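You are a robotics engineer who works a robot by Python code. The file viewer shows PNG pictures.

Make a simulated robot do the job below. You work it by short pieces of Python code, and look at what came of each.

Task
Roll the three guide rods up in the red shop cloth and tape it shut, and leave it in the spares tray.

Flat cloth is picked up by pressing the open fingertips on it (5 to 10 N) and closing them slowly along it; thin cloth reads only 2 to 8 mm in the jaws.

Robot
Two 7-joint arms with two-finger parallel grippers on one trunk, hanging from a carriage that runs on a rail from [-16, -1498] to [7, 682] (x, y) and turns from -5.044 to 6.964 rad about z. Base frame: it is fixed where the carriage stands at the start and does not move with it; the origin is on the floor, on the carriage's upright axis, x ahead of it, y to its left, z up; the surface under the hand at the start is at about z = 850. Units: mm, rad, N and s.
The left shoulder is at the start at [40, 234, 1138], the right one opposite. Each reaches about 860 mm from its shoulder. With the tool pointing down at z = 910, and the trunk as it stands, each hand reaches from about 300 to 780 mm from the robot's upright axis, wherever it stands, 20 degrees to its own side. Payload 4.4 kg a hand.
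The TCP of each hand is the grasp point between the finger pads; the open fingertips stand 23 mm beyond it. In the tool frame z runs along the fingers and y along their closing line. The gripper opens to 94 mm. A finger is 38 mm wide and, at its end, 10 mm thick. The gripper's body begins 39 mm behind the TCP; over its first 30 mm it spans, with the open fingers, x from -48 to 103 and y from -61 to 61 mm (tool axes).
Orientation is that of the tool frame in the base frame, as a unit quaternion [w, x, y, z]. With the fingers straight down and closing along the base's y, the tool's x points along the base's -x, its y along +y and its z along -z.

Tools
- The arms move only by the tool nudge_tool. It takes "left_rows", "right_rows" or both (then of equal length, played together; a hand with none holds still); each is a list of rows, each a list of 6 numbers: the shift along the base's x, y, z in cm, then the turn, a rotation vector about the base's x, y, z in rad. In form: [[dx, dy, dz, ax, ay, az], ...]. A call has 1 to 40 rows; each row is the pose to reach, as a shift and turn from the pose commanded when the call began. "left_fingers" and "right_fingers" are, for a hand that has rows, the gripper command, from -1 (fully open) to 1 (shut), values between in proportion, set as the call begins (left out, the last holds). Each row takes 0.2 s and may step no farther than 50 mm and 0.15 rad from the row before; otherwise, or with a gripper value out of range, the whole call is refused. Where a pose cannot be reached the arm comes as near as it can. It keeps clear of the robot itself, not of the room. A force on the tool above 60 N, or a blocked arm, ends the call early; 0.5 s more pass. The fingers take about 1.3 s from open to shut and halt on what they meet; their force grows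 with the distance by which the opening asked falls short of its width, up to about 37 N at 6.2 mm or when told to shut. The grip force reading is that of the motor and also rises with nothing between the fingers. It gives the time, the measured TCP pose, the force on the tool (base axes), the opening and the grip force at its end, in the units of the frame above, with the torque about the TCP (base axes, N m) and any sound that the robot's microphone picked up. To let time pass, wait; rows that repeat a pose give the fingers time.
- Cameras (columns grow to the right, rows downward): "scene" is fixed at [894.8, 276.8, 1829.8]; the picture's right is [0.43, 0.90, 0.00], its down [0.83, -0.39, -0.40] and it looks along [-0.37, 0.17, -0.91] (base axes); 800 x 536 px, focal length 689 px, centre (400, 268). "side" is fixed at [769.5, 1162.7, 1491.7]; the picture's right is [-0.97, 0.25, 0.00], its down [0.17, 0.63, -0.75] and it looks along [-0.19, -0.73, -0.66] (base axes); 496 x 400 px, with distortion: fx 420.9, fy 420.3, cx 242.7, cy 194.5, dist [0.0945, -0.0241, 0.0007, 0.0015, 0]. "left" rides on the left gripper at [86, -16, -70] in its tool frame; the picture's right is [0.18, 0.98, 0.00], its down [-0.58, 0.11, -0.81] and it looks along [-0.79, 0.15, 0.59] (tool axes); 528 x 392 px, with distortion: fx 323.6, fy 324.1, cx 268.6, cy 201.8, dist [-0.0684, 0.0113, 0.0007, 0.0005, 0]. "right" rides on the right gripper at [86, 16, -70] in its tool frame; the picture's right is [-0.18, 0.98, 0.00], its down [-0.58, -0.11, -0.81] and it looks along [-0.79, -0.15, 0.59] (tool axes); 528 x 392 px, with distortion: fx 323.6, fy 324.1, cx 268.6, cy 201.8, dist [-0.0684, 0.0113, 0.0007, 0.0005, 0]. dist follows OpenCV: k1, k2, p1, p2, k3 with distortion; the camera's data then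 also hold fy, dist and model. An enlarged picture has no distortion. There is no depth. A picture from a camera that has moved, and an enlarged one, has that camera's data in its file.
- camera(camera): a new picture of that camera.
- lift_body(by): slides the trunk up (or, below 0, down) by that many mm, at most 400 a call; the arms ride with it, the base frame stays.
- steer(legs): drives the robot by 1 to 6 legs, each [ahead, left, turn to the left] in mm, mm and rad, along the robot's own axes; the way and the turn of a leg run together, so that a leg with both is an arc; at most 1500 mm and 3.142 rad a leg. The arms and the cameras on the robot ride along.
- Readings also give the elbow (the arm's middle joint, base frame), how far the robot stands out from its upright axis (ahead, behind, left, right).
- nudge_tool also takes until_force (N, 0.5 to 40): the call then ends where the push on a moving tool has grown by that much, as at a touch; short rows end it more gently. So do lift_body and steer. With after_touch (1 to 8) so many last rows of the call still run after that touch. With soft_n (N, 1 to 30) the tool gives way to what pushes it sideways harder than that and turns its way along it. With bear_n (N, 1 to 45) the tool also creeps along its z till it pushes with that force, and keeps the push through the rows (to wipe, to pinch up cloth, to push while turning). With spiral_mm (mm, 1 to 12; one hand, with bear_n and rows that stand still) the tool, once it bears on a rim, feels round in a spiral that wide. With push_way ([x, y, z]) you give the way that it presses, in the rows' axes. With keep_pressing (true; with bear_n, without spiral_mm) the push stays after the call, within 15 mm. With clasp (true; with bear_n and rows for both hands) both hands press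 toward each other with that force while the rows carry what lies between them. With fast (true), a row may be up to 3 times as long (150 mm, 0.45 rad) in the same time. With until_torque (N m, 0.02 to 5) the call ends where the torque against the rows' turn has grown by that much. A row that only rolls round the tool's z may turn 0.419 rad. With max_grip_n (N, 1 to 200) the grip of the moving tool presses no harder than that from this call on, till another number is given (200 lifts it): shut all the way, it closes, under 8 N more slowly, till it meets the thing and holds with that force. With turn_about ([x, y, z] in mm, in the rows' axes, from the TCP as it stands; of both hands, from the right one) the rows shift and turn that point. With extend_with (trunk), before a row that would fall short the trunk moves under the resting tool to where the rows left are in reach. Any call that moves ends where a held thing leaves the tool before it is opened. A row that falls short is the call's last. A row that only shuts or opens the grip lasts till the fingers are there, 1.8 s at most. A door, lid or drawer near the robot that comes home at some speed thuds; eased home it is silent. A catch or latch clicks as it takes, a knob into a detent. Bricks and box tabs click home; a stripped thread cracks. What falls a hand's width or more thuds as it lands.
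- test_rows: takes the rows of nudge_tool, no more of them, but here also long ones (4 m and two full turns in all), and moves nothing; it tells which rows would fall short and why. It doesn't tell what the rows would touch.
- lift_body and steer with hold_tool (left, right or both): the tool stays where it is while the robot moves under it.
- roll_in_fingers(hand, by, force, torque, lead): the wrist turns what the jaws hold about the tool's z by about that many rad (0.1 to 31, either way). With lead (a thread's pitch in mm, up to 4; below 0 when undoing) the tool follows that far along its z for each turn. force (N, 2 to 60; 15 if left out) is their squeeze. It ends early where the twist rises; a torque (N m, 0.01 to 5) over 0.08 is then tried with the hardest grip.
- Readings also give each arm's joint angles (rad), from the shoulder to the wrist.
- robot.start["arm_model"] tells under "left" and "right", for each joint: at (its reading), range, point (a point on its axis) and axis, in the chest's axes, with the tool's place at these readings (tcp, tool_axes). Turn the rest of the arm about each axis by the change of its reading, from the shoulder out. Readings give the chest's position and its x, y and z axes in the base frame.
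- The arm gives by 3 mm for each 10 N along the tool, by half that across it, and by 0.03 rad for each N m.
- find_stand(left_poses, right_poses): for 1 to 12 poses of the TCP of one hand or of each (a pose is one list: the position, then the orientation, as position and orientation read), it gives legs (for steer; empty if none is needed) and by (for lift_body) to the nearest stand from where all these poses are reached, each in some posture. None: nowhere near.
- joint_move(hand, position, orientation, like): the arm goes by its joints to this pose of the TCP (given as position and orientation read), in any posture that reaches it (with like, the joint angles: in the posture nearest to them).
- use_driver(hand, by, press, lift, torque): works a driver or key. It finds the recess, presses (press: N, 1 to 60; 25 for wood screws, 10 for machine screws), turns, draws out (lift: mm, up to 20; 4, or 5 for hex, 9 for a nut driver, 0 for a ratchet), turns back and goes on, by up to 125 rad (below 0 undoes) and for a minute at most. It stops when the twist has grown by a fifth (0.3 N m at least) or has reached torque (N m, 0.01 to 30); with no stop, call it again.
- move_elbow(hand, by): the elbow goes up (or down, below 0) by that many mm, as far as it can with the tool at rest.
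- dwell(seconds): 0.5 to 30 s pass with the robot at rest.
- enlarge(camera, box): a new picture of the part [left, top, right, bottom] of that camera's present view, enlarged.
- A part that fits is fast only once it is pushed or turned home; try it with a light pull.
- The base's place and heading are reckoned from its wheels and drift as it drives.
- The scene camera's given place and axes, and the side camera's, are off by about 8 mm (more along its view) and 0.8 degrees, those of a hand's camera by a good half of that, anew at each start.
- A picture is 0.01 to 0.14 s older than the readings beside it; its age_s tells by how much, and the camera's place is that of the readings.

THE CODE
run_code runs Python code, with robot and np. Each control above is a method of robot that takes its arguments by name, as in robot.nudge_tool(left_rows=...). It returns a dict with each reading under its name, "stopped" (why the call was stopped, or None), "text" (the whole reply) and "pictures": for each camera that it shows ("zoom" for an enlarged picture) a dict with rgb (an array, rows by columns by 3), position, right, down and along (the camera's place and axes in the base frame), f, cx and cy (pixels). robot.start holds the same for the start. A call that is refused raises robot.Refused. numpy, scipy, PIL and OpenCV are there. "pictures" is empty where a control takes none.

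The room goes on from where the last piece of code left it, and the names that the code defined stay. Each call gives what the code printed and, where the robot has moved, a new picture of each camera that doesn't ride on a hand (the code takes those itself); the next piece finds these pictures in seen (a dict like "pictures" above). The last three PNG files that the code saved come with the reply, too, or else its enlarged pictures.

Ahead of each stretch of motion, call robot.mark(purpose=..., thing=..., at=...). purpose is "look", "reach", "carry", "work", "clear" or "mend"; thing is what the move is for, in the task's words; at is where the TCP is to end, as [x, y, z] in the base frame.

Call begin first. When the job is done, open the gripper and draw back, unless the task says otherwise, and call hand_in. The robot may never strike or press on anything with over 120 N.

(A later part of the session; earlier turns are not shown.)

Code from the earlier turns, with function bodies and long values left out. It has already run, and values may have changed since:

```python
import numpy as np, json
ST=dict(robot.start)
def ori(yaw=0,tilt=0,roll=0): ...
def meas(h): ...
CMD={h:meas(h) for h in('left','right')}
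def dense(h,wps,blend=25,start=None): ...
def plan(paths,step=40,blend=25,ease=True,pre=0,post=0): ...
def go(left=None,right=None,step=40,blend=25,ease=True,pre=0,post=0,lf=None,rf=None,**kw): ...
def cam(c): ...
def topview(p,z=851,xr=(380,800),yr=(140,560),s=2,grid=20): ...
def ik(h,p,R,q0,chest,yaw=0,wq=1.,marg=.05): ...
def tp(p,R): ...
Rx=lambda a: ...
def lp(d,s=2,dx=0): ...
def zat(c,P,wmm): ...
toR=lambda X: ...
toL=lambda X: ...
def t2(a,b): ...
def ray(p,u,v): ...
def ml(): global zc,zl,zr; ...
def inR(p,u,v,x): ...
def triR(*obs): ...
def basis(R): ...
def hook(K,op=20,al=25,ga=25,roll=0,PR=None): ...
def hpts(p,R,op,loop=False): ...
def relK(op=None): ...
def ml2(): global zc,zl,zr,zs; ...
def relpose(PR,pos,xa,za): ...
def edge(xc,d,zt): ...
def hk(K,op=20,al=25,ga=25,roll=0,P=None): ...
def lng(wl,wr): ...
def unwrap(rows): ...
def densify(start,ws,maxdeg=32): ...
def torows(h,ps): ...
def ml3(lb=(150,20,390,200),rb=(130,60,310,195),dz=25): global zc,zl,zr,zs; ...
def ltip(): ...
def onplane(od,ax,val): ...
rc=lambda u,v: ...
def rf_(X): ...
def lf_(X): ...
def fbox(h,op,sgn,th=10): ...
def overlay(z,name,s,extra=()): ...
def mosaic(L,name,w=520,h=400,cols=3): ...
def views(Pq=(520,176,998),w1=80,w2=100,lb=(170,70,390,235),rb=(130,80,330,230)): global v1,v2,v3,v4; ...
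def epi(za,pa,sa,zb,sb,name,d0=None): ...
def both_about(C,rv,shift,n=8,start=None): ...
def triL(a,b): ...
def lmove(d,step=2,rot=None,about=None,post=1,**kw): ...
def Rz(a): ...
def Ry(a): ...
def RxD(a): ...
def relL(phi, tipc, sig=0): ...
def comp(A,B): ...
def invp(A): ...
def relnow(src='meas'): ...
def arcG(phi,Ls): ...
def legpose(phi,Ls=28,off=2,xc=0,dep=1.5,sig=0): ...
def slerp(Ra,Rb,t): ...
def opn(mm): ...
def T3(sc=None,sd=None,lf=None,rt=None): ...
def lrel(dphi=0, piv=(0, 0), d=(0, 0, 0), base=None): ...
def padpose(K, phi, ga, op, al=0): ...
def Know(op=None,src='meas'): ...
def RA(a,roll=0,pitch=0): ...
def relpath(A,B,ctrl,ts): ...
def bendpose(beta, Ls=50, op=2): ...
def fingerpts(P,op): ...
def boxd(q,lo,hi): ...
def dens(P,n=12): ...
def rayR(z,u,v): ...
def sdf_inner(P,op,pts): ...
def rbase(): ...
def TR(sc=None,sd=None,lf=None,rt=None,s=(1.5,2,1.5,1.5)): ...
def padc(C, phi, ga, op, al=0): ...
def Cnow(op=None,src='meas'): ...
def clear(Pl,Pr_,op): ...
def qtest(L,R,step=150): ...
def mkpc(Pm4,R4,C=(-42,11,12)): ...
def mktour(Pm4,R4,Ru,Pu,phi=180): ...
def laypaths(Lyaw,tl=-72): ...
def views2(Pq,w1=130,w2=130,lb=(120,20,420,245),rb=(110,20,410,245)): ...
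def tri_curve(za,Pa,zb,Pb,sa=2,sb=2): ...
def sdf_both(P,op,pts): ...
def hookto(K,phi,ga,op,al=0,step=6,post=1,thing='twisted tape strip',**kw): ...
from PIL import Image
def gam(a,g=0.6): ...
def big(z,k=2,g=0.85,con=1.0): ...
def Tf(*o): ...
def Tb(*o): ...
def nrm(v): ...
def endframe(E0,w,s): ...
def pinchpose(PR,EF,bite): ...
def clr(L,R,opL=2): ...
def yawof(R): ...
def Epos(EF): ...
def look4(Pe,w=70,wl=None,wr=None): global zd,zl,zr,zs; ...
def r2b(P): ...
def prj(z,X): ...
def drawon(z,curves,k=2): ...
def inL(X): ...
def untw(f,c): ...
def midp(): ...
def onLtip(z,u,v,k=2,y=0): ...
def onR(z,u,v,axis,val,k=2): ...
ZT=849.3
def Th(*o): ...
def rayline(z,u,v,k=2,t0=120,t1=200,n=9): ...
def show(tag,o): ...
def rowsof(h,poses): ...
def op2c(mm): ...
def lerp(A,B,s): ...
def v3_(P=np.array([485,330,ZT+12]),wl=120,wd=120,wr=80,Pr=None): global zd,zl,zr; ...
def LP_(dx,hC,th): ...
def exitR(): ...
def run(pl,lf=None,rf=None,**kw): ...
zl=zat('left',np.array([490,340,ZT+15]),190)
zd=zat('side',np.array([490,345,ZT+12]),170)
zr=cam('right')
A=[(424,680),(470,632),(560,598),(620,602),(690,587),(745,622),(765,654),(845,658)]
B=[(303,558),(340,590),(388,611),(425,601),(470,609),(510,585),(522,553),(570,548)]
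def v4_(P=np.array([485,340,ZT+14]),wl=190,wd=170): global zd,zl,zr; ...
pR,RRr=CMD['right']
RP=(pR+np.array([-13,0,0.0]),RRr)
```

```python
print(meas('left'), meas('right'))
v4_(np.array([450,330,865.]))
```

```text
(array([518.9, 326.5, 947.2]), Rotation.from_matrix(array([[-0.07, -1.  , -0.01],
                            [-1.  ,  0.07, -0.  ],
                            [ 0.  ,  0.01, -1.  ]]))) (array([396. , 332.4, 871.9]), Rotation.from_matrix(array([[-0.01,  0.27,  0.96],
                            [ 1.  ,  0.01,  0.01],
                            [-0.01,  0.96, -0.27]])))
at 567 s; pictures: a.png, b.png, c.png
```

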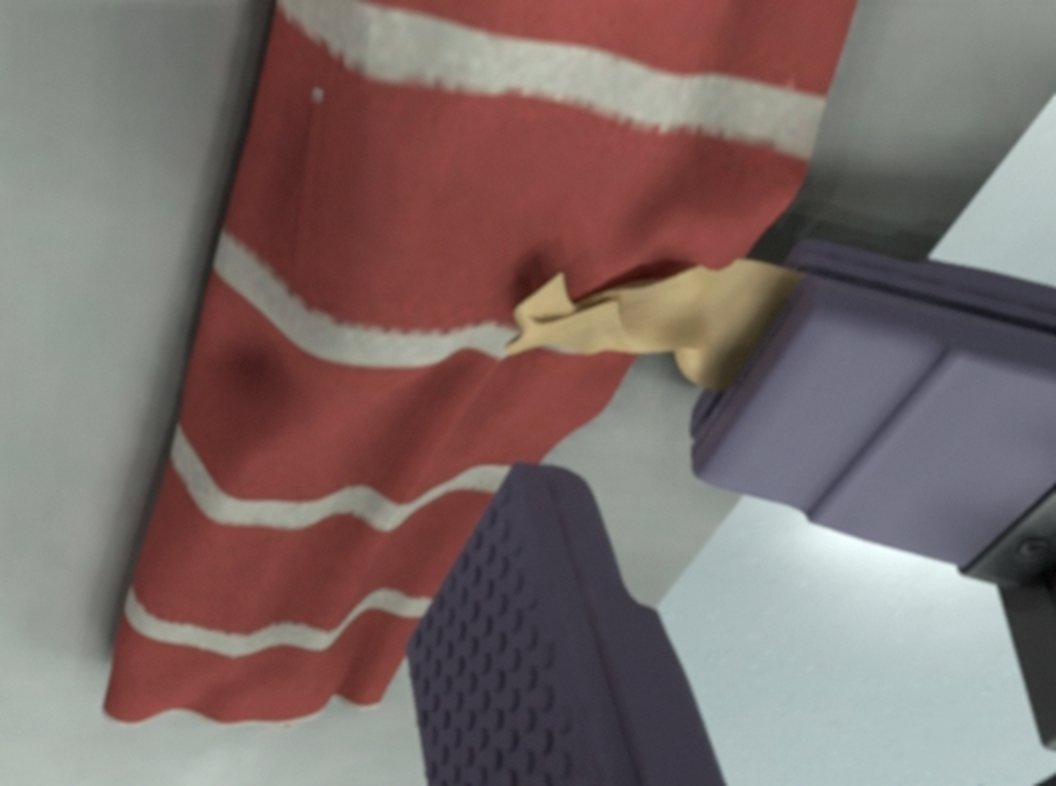

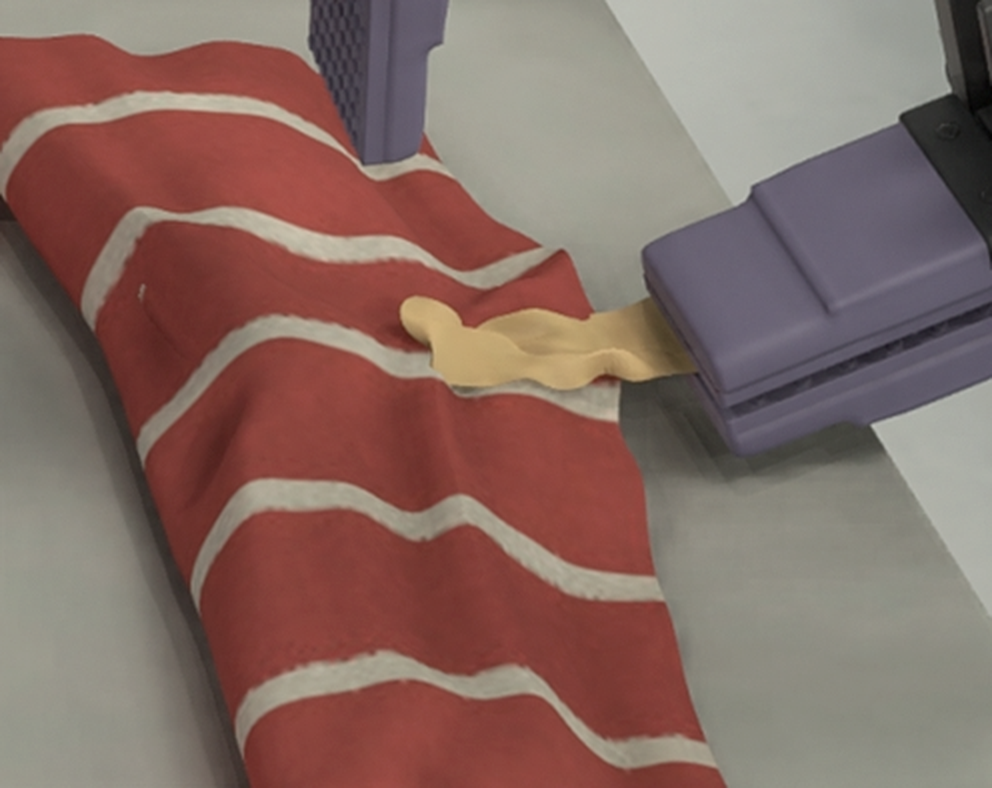

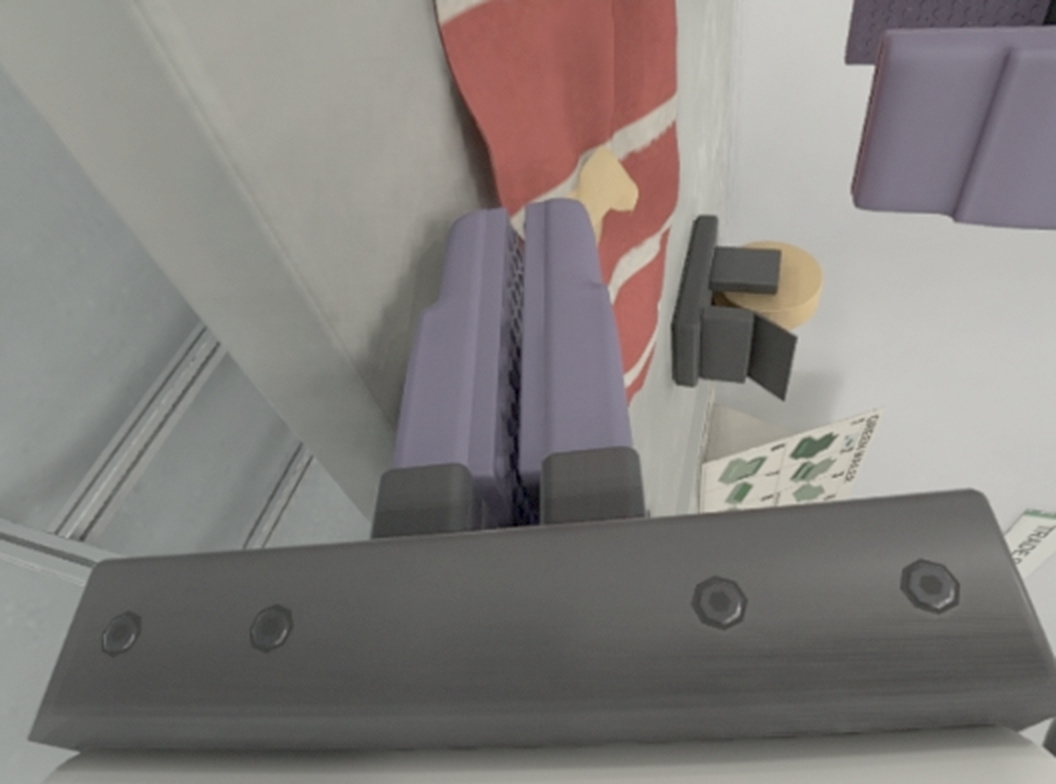

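```python
zs=zat('scene',np.array([480,335,ZT+10]),330)
zd=zat('side',np.array([480,345,ZT+10]),230)
zl=cam('left')
big(zs).save('a.png');big(zd).save('b.png');big(zl).save('c.png')
```

```text
at 567 s; pictures: a.png, b.png, c.png
```

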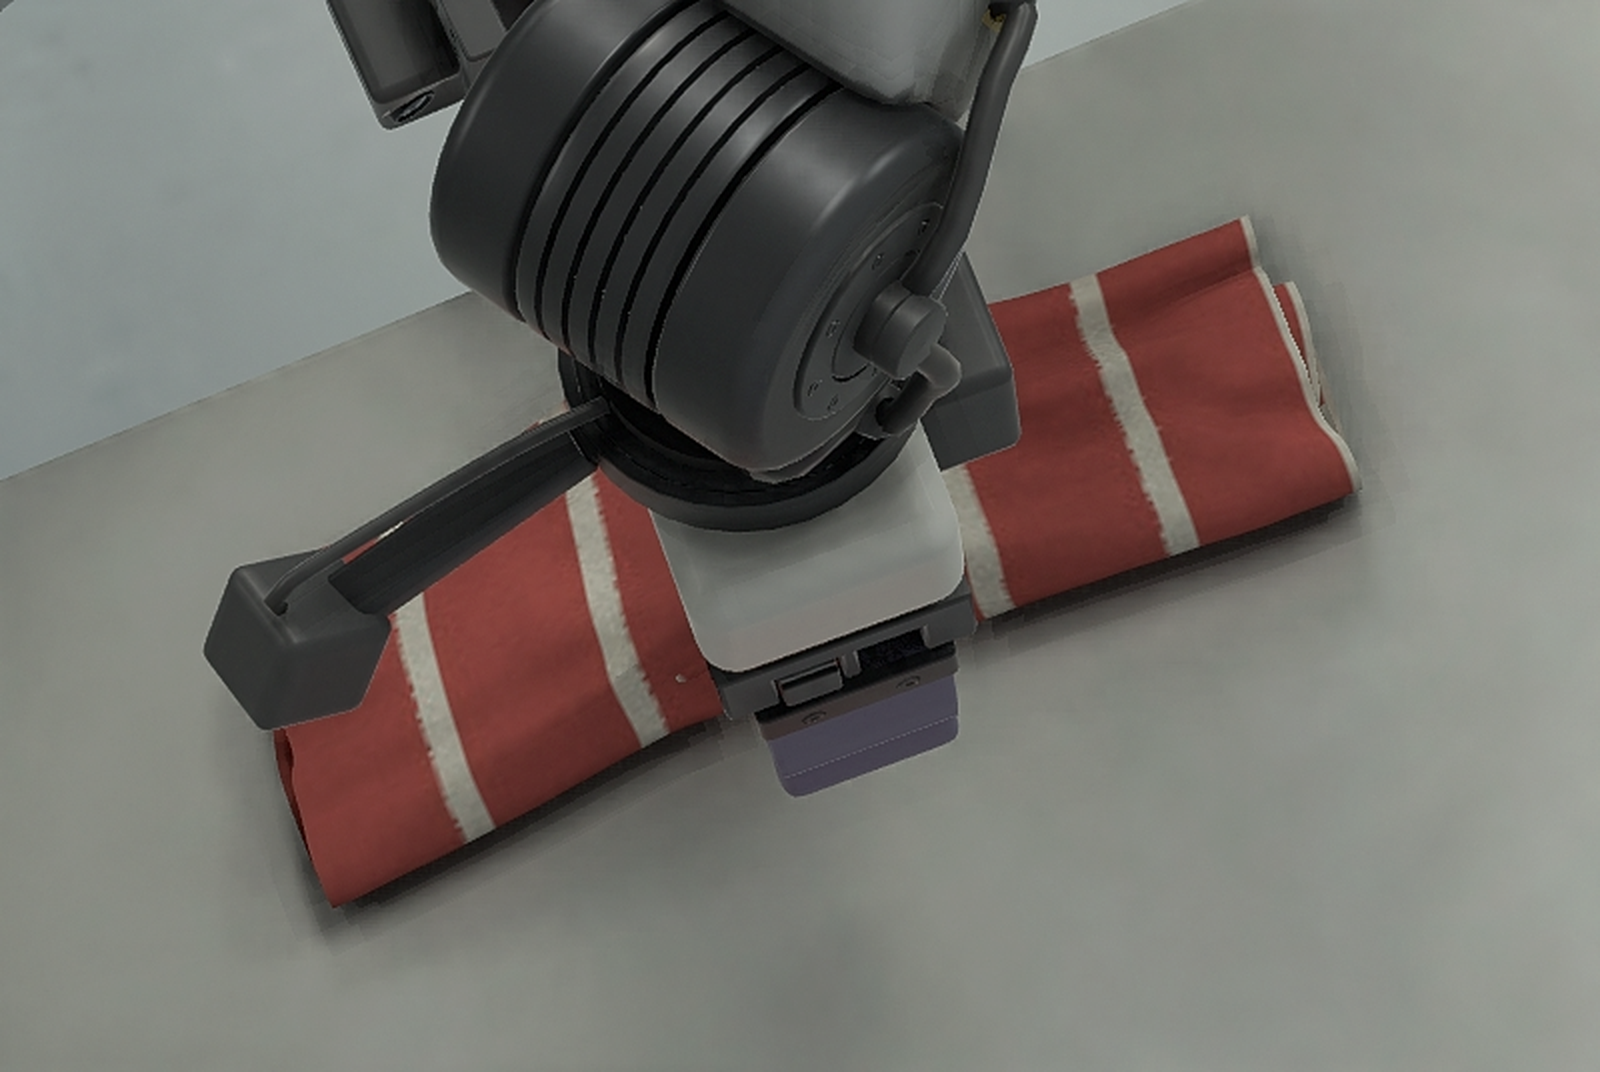

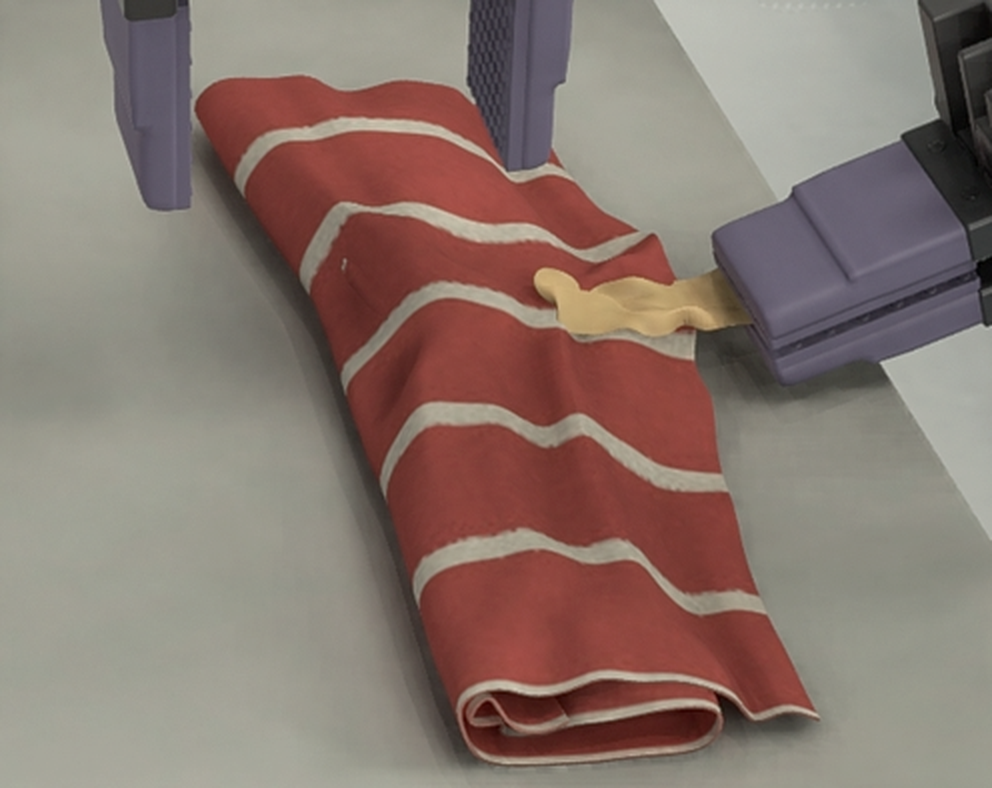

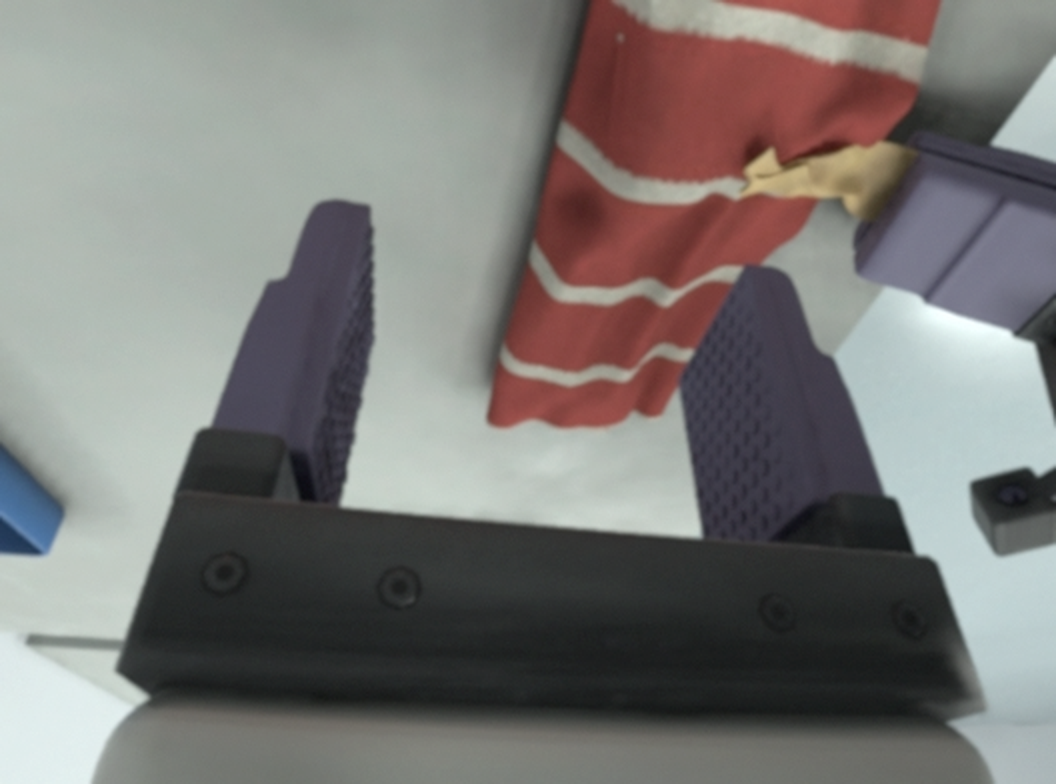

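```python
show('415',tri_curve(zd,[(416,588),(424,568),(450,555),(490,545),(525,540),(560,550),(590,552),(622,548),(645,562),(670,585),(700,603),(730,600),(765,604)],zl,[(500,350),(503,357),(520,370),(550,376),(575,378),(600,372),(625,374),(645,362),(662,352),(692,355),(710,357)]))
show('373',tri_curve(zd,[(383,480),(395,445),(425,415),(460,413),(500,415),(545,438),(578,425),(610,445),(660,475),(725,483)],zl,[(531,248),(533,255),(545,280),(562,295),(610,295),(645,286),(668,298),(695,283),(720,274),(742,274),(770,275)]))
show('250',tri_curve(zd,[(240,185),(255,155),(280,138),(320,132),(350,124),(400,126),(440,130),(470,148),(500,168),(515,175),(545,172),(565,170)],zs,[(484,840),(480,832),(455,770),(435,700),(415,640),(405,605),(385,530)]))
show('290',tri_curve(zd,[(305,280),(325,240),(345,210),(380,210),(420,210),(460,225),(500,235),(540,233),(580,255),(610,250),(645,237)],zs,[(658,745),(655,738),(630,680),(610,610),(592,540),(580,480),(555,410)]))
Image.fromarray(topview(zs,z=ZT+10,xr=(400,560),yr=(190,480),s=4)).save('a.png')
print({k:ST[k] for k in ST if 'joint' in k or 'elbow' in k})
```

```text
415 [(521.6, 412.7, 15.5, 0.0), (519.6, 411.5, 19.8, 0.1), (514.1, 412.7, 23.2, 0.0), (505.2, 412.9, 24.3, 0.2), (497.3, 413.2, 24.4, 0.1), (489.6, 414.7, 21.2, 0.1), (482.7, 414.9, 19.4, 0.2), (475.2, 414.7, 18.9, 0.1), (469.7, 415.2, 14.3, 0.1), (464.4, 417.8, 8.7, 0.1), (457.5, 419.2, 3.4, 0.0), (450.6, 419.7, 3.2, 0.1), (442.9, 421.4, 1.8, 0.1)]
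373 [(515.7, 368.2, 11.2, 0.0), (513.1, 368.0, 20.4, 0.1), (506.8, 369.4, 28.5, 0.1), (498.6, 369.5, 27.7, 0.2), (489.3, 369.9, 25.6, 0.2), (479.0, 372.2, 18.9, 0.0), (471.7, 373.1, 21.8, 0.0), (463.9, 373.7, 15.2, 0.1), (452.0, 375.8, 5.9, 0.1), (436.6, 377.7, 2.0, 0.2)]
250 [(515.0, 242.4, 9.5, 0.0), (511.3, 242.7, 17.9, 0.2), (505.1, 242.9, 21.9, 0.3), (495.2, 243.8, 22.5, 0.4), (487.9, 244.8, 24.3, 0.2), (475.3, 245.5, 22.1, 0.2), (465.1, 246.3, 19.7, 0.2), (457.2, 246.6, 13.4, 0.4), (449.2, 247.0, 6.4, 0.4), (445.3, 247.2, 3.9, 0.3), (437.8, 248.2, 4.1, 0.1), (432.7, 248.7, 4.2, 1.2)]
290 [(510.7, 286.0, 9.8, 0.0), (506.0, 285.9, 20.4, 0.3), (501.2, 286.1, 28.2, 0.3), (492.9, 287.1, 27.4, 0.1), (483.2, 288.2, 26.5, 0.3), (473.5, 289.4, 21.4, 0.0), (463.7, 290.7, 17.7, 0.1), (454.3, 292.6, 17.9, 0.2), (444.2, 294.0, 10.7, 0.4), (436.8, 294.5, 11.2, 0.4), (428.3, 295.1, 13.9, 0.1)]
{'left_joint angles': [2.039, 0.581, -2.136, 1.808, 1.908, -1.213, 2.557], 'left_elbow': [340.5, 582.6, 1212.8], 'right_joint angles': [1.648, -0.379, -2.105, 1.833, 0.524, -1.913, -2.389], 'right_elbow': [380.0, 93.7, 1092.3], "left joints allow a turn about the tool's z of": [5.585, -0.524], "right joints allow a turn about the tool's z of": [5.585, -0.524]}
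at 567 s; pictures: a.png
```

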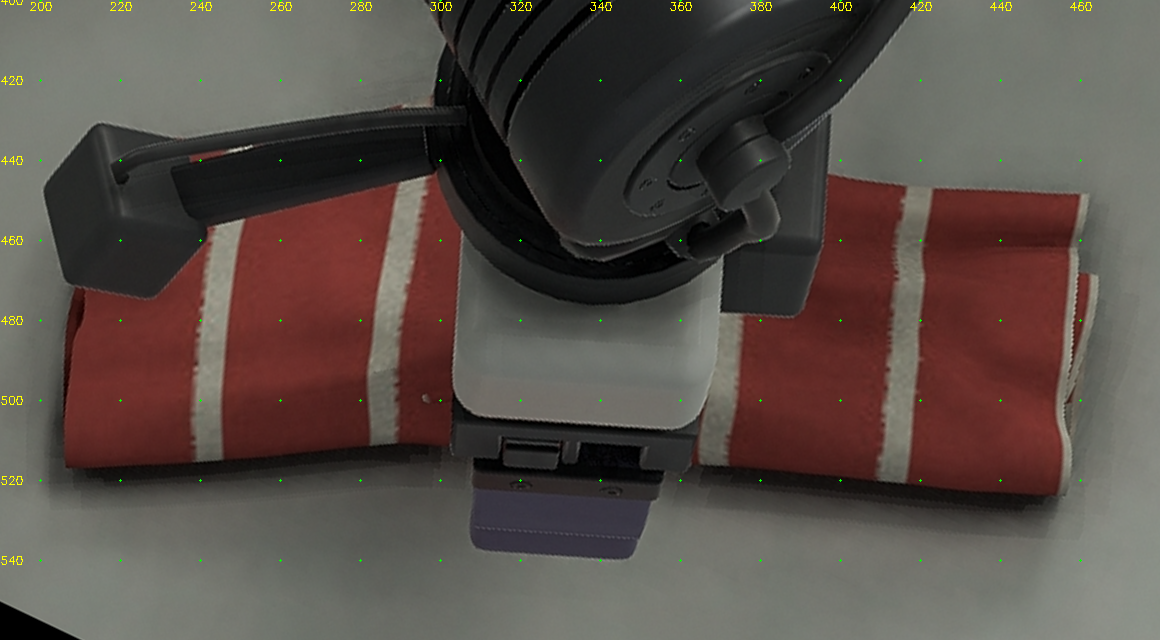

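```python
L0=CMD['left']
W=[tp([512,350,ZT+82],ori(116)),tp([500,378,ZT+72],ori(56)),tp([490,395,ZT+38],ori(-3))]
pl=plan({'left':W},step=48,blend=25)
print(len(pl['left']),[clr(p,CMD['right'],70) for p in pl['left'][::3]])
print(qtest(W,None))
```

```text
24 [67.6, 66.9, 71.9, 65.6, 59.7, 54.0, 44.8, 34.3]
every row is in reach
at 567 s; pictures: scene, side
```

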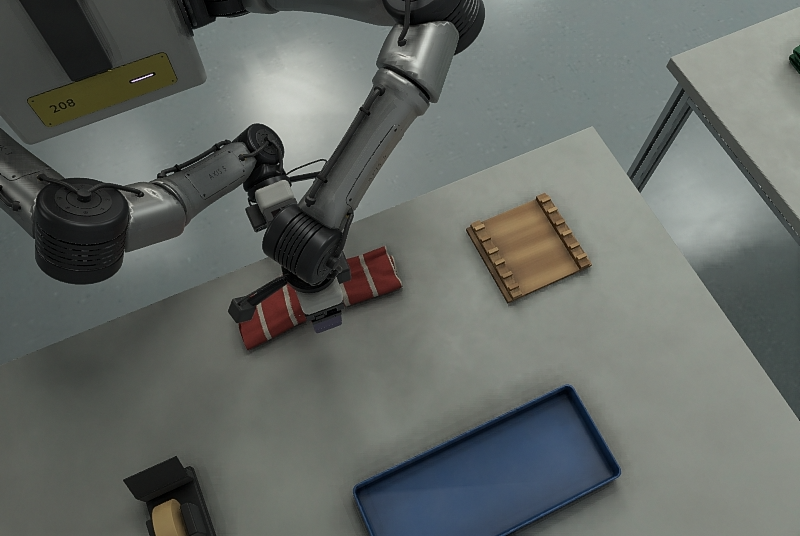

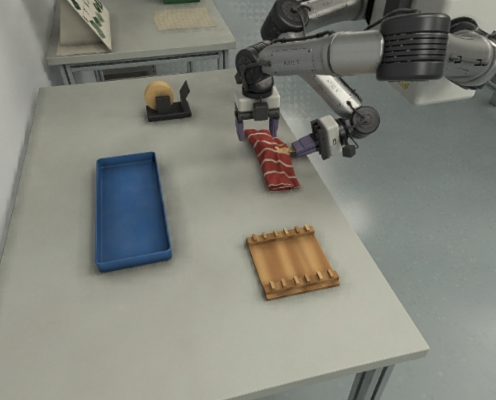

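```python
WL=W+[tp([490,395,ZT+3],ori(-3))]*1
WR=[tp([400,325,ZT+30],ori(0,-70)),tp([430,270,ZT+80],ori(30,-30)),tp([470,250,ZT+75],ori(100)),tp([483,260,ZT+40],ori(177)),tp([483,260,ZT+3],ori(177))]
def rowsfull(h,P): return rowsof(h,P)
Lr=WL+[WL[-1]]*len(WR); Rr=[CMD['right']]*len(WL)+WR
def pair(c,h,t,yaw=-3):
    Rg=Rz(yaw)*Ry(t)
    c=np.array([c[0],c[1],ZT+h]); d=Rz(yaw).apply([0,67.6,0])
    return tp(c+d,Rg*ori(0)),tp(c-d,Rg*ori(180))
for c,h,t in [((500,327.5),60,0),((520,327.5),70,-30),((520,327.5),70,-45),((490,327.5),20,-10),((470,327.5),4,0)]:
    a,b=pair(c,h,t); Lr.append(a); Rr.append(b)
r=robot.test_rows(left_rows=rowsof('left',Lr),right_rows=rowsof('right',Rr)); print(r['text'][:900])
print(clr(*pair((490,327.5),3,0),50))
print(np.round(pair((490,327.5),3,-45)[0][1].apply([0,0,1]),2), (pair((490,327.5),3,0)[0][1]*ori(-3).inv()).magnitude(),(pair((490,327.5),3,0)[1][1]*ori(177).inv()).magnitude())
```

```text
right hand would fall short: row 7, 8, 9, 10, 11, 12, 13, 14 (row 7: the arm would meet the robot's body; short by 50.0 mm and 1.274 rad; the last pose is in reach with the trunk moved by -50.0 mm; with extend_with the robot looks for a place from which the rows are in reach)
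39.2
[ 0.71 -0.04 -0.71] 0.0 0.0
at 567 s; pictures: scene, side
```

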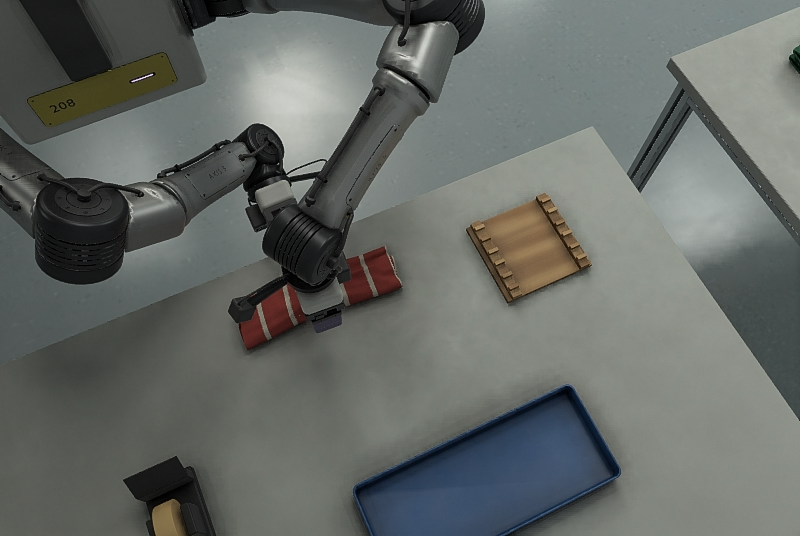

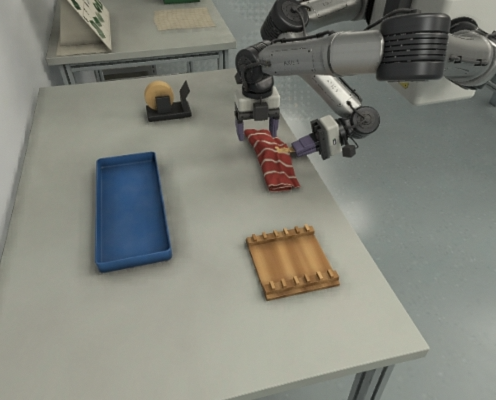

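```python
def tr(WR,WL=WL,extra=()):
    Lr=list(WL)+[WL[-1]]*len(WR); Rr=[CMD['right']]*len(WL)+list(WR)
    for c,h,t in extra:
        a,b=pair(c,h,t); Lr.append(a); Rr.append(b)
    r=robot.test_rows(left_rows=rowsof('left',Lr),right_rows=rowsof('right',Rr)); return r['text'][:260]
ex=[((500,327.5),60,0),((520,327.5),70,-30),((520,327.5),70,-45),((490,327.5),20,-10),((470,327.5),4,0)]
P1=[tp([400,325,ZT+30],ori(0,-70)),tp([440,240,ZT+80],ori(0,-20)),tp([480,220,ZT+75],ori(40)),tp([483,230,ZT+70],ori(90)),tp([483,245,ZT+60],ori(135)),tp([483,260,ZT+40],ori(177)),tp([483,260,ZT+3],ori(177))]
print(tr(P1,extra=ex))
P2=[tp([400,325,ZT+30],ori(0,-70)),tp([430,200,ZT+80],ori(0,-20)),tp([480,160,ZT+75],ori(40)),tp([483,160,ZT+70],ori(90)),tp([483,180,ZT+60],ori(135)),tp([483,200,ZT+40],ori(177)),tp([483,220,ZT+3],ori(177)),tp([483,240,ZT+3],ori(177)),tp([483,250,ZT+3],ori(177)),tp([483,260,ZT+3],ori(177))]
print(tr(P2,extra=ex))
```

```text
right hand would fall short: row 7, 8, 9, 10, 11, 12, 13, 14, 15, 16 (row 7: joint 7 at its end (1 is at the shoulder); short by 46.0 mm and 0.716 rad; the last pose is in reach with the trunk moved by -50.0 mm; with extend_with the robot looks for a place fro
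right hand would fall short: row 7, 8, 9, 10, 11, 12, 13, 14, 15, 16, 17, 18, 19 (row 7: joint 7 at its end (1 is at the shoulder); short by 61.0 mm and 0.698 rad; the last pose is in reach with the trunk moved by -50.0 mm; with extend_with the robot looks for
at 567 s; pictures: scene, side
```

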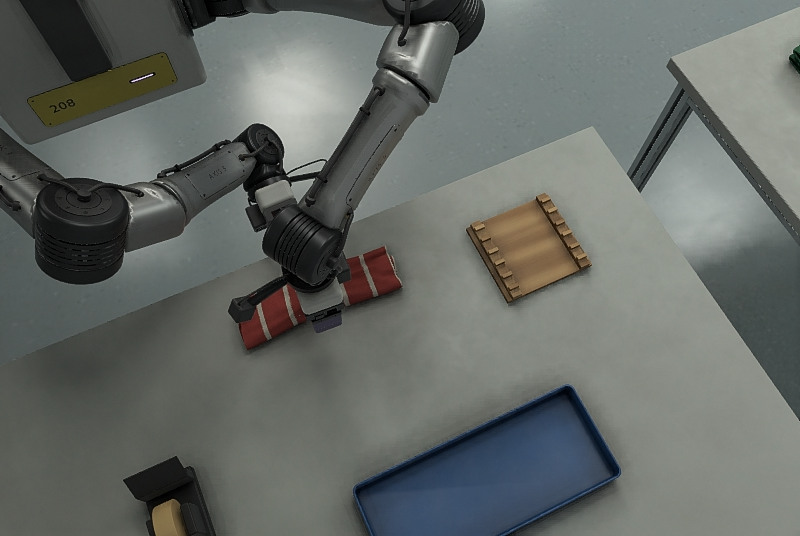

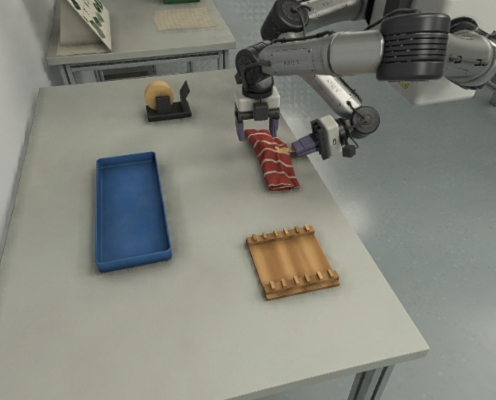

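```python
P3=[tp([400,325,ZT+30],ori(0,-70)),tp([440,260,ZT+80],ori(0,-20)),tp([480,240,ZT+75],ori(-40)),tp([483,240,ZT+70],ori(-90)),tp([483,250,ZT+60],ori(-135)),tp([483,260,ZT+40],ori(177)),tp([483,260,ZT+3],ori(177))]
print(tr(P3,extra=ex))
P4=[tp([400,325,ZT+30],ori(0,-70)),tp([430,280,ZT+80],Ry(-45)*ori(-50)),tp([465,255,ZT+75],Ry(-20)*ori(-110)),tp([483,260,ZT+40],ori(177)),tp([483,260,ZT+3],ori(177))]
print(tr(P4,extra=ex))
```

```text
right hand would fall short: row 7, 8, 9, 10, 11, 12, 13, 15, 16 (row 7: the arm would meet the other arm; short by 45.0 mm and 0.698 rad; the last pose is in reach with the trunk moved by -50.0 mm; with extend_with the robot looks for a place from which the r
right hand would fall short: row 8, 9, 10, 11, 13, 14 (row 8: joint 7 at its end (1 is at the shoulder); short by 2.0 mm and 0.244 rad; the last pose is in reach with the trunk moved by -50.0 mm; with extend_with the robot looks for a place from which the rows
at 567 s; pictures: scene, side
```

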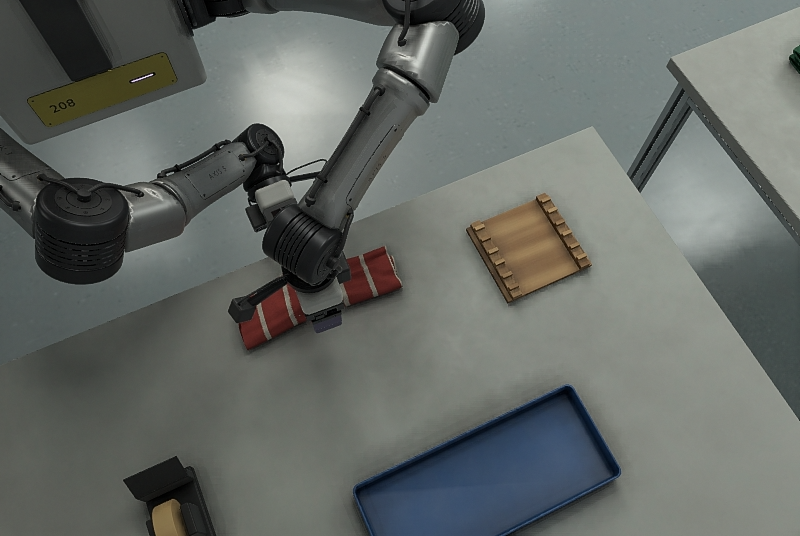

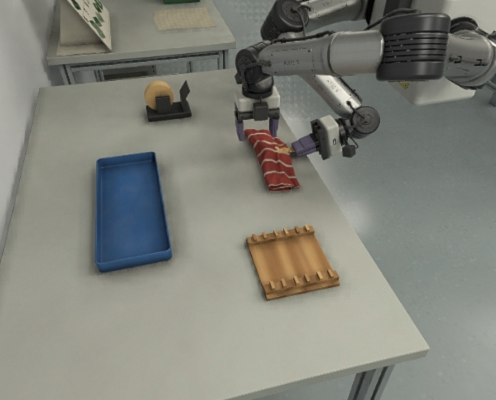

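```python
import types
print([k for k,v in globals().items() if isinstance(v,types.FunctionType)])
am=robot.start['arm_model']; print(am['right']); print({k:ST[k] for k in ST if 'chest' in k})
```

```text
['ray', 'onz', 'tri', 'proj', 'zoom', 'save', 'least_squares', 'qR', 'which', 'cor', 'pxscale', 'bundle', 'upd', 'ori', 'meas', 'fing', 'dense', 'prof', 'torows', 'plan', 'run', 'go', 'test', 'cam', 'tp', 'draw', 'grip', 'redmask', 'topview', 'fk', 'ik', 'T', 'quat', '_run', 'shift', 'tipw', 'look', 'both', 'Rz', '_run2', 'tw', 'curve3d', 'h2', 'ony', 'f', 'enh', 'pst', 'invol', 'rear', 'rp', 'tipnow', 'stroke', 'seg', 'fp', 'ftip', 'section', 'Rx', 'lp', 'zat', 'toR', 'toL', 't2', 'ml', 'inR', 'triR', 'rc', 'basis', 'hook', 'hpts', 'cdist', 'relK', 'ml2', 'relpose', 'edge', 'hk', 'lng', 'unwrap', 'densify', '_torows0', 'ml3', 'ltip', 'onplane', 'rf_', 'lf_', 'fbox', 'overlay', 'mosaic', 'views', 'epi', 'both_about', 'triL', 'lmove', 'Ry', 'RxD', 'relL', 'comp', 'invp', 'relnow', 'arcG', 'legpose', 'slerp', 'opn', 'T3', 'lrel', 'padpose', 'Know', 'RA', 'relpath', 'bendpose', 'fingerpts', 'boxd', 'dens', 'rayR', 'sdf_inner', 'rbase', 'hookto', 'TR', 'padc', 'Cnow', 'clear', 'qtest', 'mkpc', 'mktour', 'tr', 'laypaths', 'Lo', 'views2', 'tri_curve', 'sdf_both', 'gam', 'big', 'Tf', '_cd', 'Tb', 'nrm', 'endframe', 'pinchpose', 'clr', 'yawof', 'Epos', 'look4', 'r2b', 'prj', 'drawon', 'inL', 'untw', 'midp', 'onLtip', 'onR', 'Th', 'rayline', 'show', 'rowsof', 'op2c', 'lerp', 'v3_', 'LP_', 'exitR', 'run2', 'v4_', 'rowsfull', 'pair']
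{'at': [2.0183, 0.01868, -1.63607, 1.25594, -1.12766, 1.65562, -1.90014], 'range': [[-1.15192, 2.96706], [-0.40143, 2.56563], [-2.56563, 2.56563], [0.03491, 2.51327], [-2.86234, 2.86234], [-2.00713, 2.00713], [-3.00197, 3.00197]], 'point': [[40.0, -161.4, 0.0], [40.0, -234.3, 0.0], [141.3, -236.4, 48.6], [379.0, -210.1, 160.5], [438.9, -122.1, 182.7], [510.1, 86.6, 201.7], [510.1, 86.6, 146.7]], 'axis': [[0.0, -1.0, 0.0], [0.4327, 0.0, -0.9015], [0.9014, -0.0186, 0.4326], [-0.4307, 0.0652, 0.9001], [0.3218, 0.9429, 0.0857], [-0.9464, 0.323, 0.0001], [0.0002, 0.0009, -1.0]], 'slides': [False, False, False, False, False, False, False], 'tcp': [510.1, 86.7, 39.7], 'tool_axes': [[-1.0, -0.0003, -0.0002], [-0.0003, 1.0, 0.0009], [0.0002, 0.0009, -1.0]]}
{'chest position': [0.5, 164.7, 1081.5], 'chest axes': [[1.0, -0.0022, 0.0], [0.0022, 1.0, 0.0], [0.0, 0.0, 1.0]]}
at 567 s; pictures: none, as the robot has not moved
```

```python
chest=np.array(ST['chest position'])
def trace(h,WP,start=None,q0=None,n=24,show_=3):
    at,L=dense(h,WP,25,start); q=np.array(q0 if q0 is not None else ST[h+'_joint angles'],float)
    for i in range(1,n+1):
        p,R=at(L*i/n); q,e=ik(h,p,R,q,chest)
        if i%show_==0 or e>2: print(i,np.round(p),np.round(q,2),round(e,1))
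    return q
print('P3');trace('right',P3)
print('P4');trace('right',P4)
print('left');trace('left',W)
```

```text
P3
3 [407. 290. 922.] [ 1.67 -0.08 -1.76  1.96  0.92 -1.71 -2.65] 0.0
6 [441. 256. 950.] [ 1.62  0.08 -1.55  1.81  1.34 -1.65 -2.87] 0.0
9 [474. 242. 948.] [ 1.55  0.1  -1.47  1.61  1.51 -1.68 -2.6 ] 0.0
12 [482. 240. 945.] [ 1.53  0.11 -1.45  1.57  1.53 -1.68 -2.11] 0.0
15 [483. 241. 941.] [ 1.52  0.1  -1.45  1.57  1.52 -1.68 -1.57] 0.0
18 [483. 248. 934.] [ 1.51  0.08 -1.45  1.55  1.5  -1.68 -1.03] 0.0
21 [483. 255. 923.] [ 1.48  0.07 -1.45  1.53  1.48 -1.68 -0.49] 0.0
24 [483. 260. 875.] [ 1.41  0.05 -1.49  1.51  1.4  -1.63 -0.07] 0.0
P4
3 [392. 307. 910.] [ 1.59 -0.21 -1.85  1.94  0.64 -1.95 -2.23] 0.0
6 [409. 287. 937.] [ 1.5  -0.07 -1.63  1.98  0.72 -1.93 -2.04] 0.0
9 [426. 273. 946.] [ 1.42 -0.02 -1.47  1.93  0.81 -1.96 -1.79] 0.0
12 [443. 263. 946.] [ 1.36  0.01 -1.36  1.85  0.92 -1.96 -1.48] 0.0
15 [459. 255. 944.] [ 1.29  0.03 -1.24  1.78  0.99 -1.96 -1.18] 0.0
18 [468. 257. 932.] [ 1.3   0.01 -1.24  1.67  1.09 -1.96 -0.78] 0.0
21 [476. 259. 921.] [ 1.26 -0.01 -1.2   1.58  1.15 -1.96 -0.41] 0.0
24 [483. 260. 875.] [ 1.17 -0.   -1.18  1.51  1.12 -1.9  -0.16] 0.0
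left
3 [517. 336. 950.] [ 2.02  0.61 -2.1   1.82  1.88 -1.24  2.17] 0.0
6 [514. 344. 953.] [ 2.01  0.65 -2.07  1.83  1.86 -1.28  1.78] 0.0
9 [511. 353. 953.] [ 1.99  0.68 -2.04  1.85  1.84 -1.3   1.38] 0.0
12 [506. 364. 949.] [ 1.97  0.72 -2.02  1.87  1.81 -1.32  0.99] 0.0
15 [502. 374. 946.] [ 1.95  0.75 -2.    1.89  1.79 -1.33  0.6 ] 0.0
18 [498. 382. 936.] [ 1.92  0.78 -1.99  1.91  1.76 -1.33  0.21] 0.0
21 [494. 389. 923.] [ 1.89  0.8  -1.99  1.92  1.72 -1.33 -0.18] 0.0
24 [490. 395. 910.] [ 1.87  0.83 -1.99  1.94  1.69 -1.32 -0.57] 0.0
at 567 s; pictures: none, as the robot has not moved
```

```python
P5=[tp([400,322,ZT+28],ori(0,-70)),tp([435,245,ZT+75],Ry(-30)*ori(-25)),tp([475,225,ZT+75],ori(-80)),tp([483,245,ZT+60],ori(-135)),tp([483,260,ZT+40],ori(177)),tp([483,260,ZT+3],ori(177))]
print(tr(P5,extra=ex))
P6=[tp([400,322,ZT+28],ori(0,-70)),tp([435,215,ZT+75],Ry(-25)*ori(-20)),tp([475,200,ZT+75],ori(-70)),tp([483,230,ZT+60],ori(-135)),tp([483,260,ZT+40],ori(177)),tp([483,260,ZT+3],ori(177))]
print(tr(P6,extra=ex))
```

```text
right hand would fall short: row 9 (row 9: the arm would meet the other arm; short by 17.0 mm and 3.822 rad; the last pose is in reach with the trunk moved by -50.0 mm; with extend_with the robot looks for a place from which the rows are in reach)
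right hand would fall short: row 9 (row 9: the arm would meet the other arm; short by 24.0 mm and 3.648 rad; the last pose is in reach with the trunk moved by -50.0 mm; with extend_with the robot looks for a place from which the rows are in reach)
at 567 s; pictures: scene, side
```

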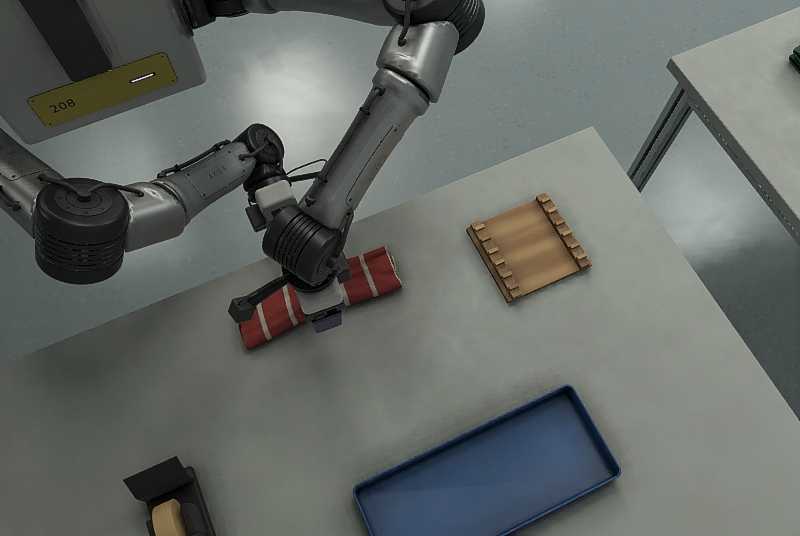

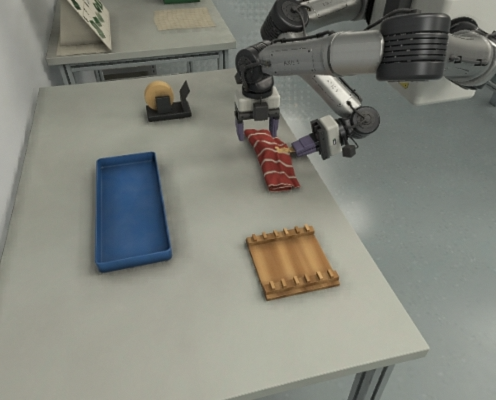

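```python
def tr(WR,WL=WL,extra=()):
    Lr=list(WL)+[WL[-1]]*len(WR); Rr=[CMD['right']]*len(WL)+list(WR)
    for c,h,t in extra:
        a,b=pair(c,h,t); Lr.append(a); Rr.append(b)
    def unw(rows):
        rows=np.array(rows,float); prev=np.zeros(3)
        for r_ in rows:
            v=r_[3:].copy(); n=np.linalg.norm(v)
            if n>1e-6:
                c=[v*(n+k*2*np.pi)/n for k in(-1,0,1)]; v=min(c,key=lambda u:np.linalg.norm(u-prev))
            r_[3:]=v; prev=v
        return rows.tolist()
    r=robot.test_rows(left_rows=unw(rowsof('left',Lr)),right_rows=unw(rowsof('right',Rr))); return r['text'][:260]
print(tr(P5,extra=ex))
```

```text
every row is in reach
at 567 s; pictures: scene, side
```

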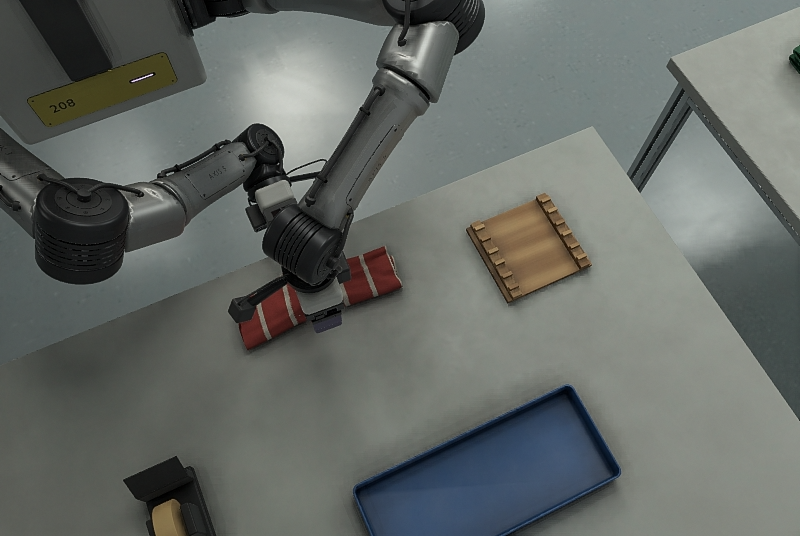

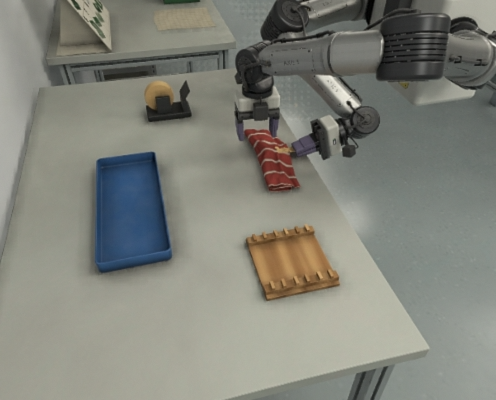

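```python
robot.mark(purpose='reach',thing='the rolled cloth with the rods',at=[490,395,ZT+26])
r=go(left=W,step=48,blend=25,lf=72)
P=np.array([487,385,ZT+12])
zl=zat('left',P,170); zd=zat('side',P,170); zs=zat('scene',np.array([480,335,ZT+10]),330)
big(zl).save('a.png');big(zd).save('b.png');big(zs,1).save('c.png')
```

```text
t 572.5 stopped None
  left [488.4, 396.3, 912.7] [0.003, 0.727, 0.687, 0.004] F [-0.2, -0.5, 0.7] T [0.0, -0.05, 0.0] open 71.5 g 0.0
  right [396.0, 332.3, 871.8] [0.426, 0.559, 0.57, 0.426] F [0.1, 0.3, -0.2] T [-0.01, 0.05, 0.01] open 1.7 g 8.5
at 573 s; pictures: scene, side, a.png, b.png, c.png
```

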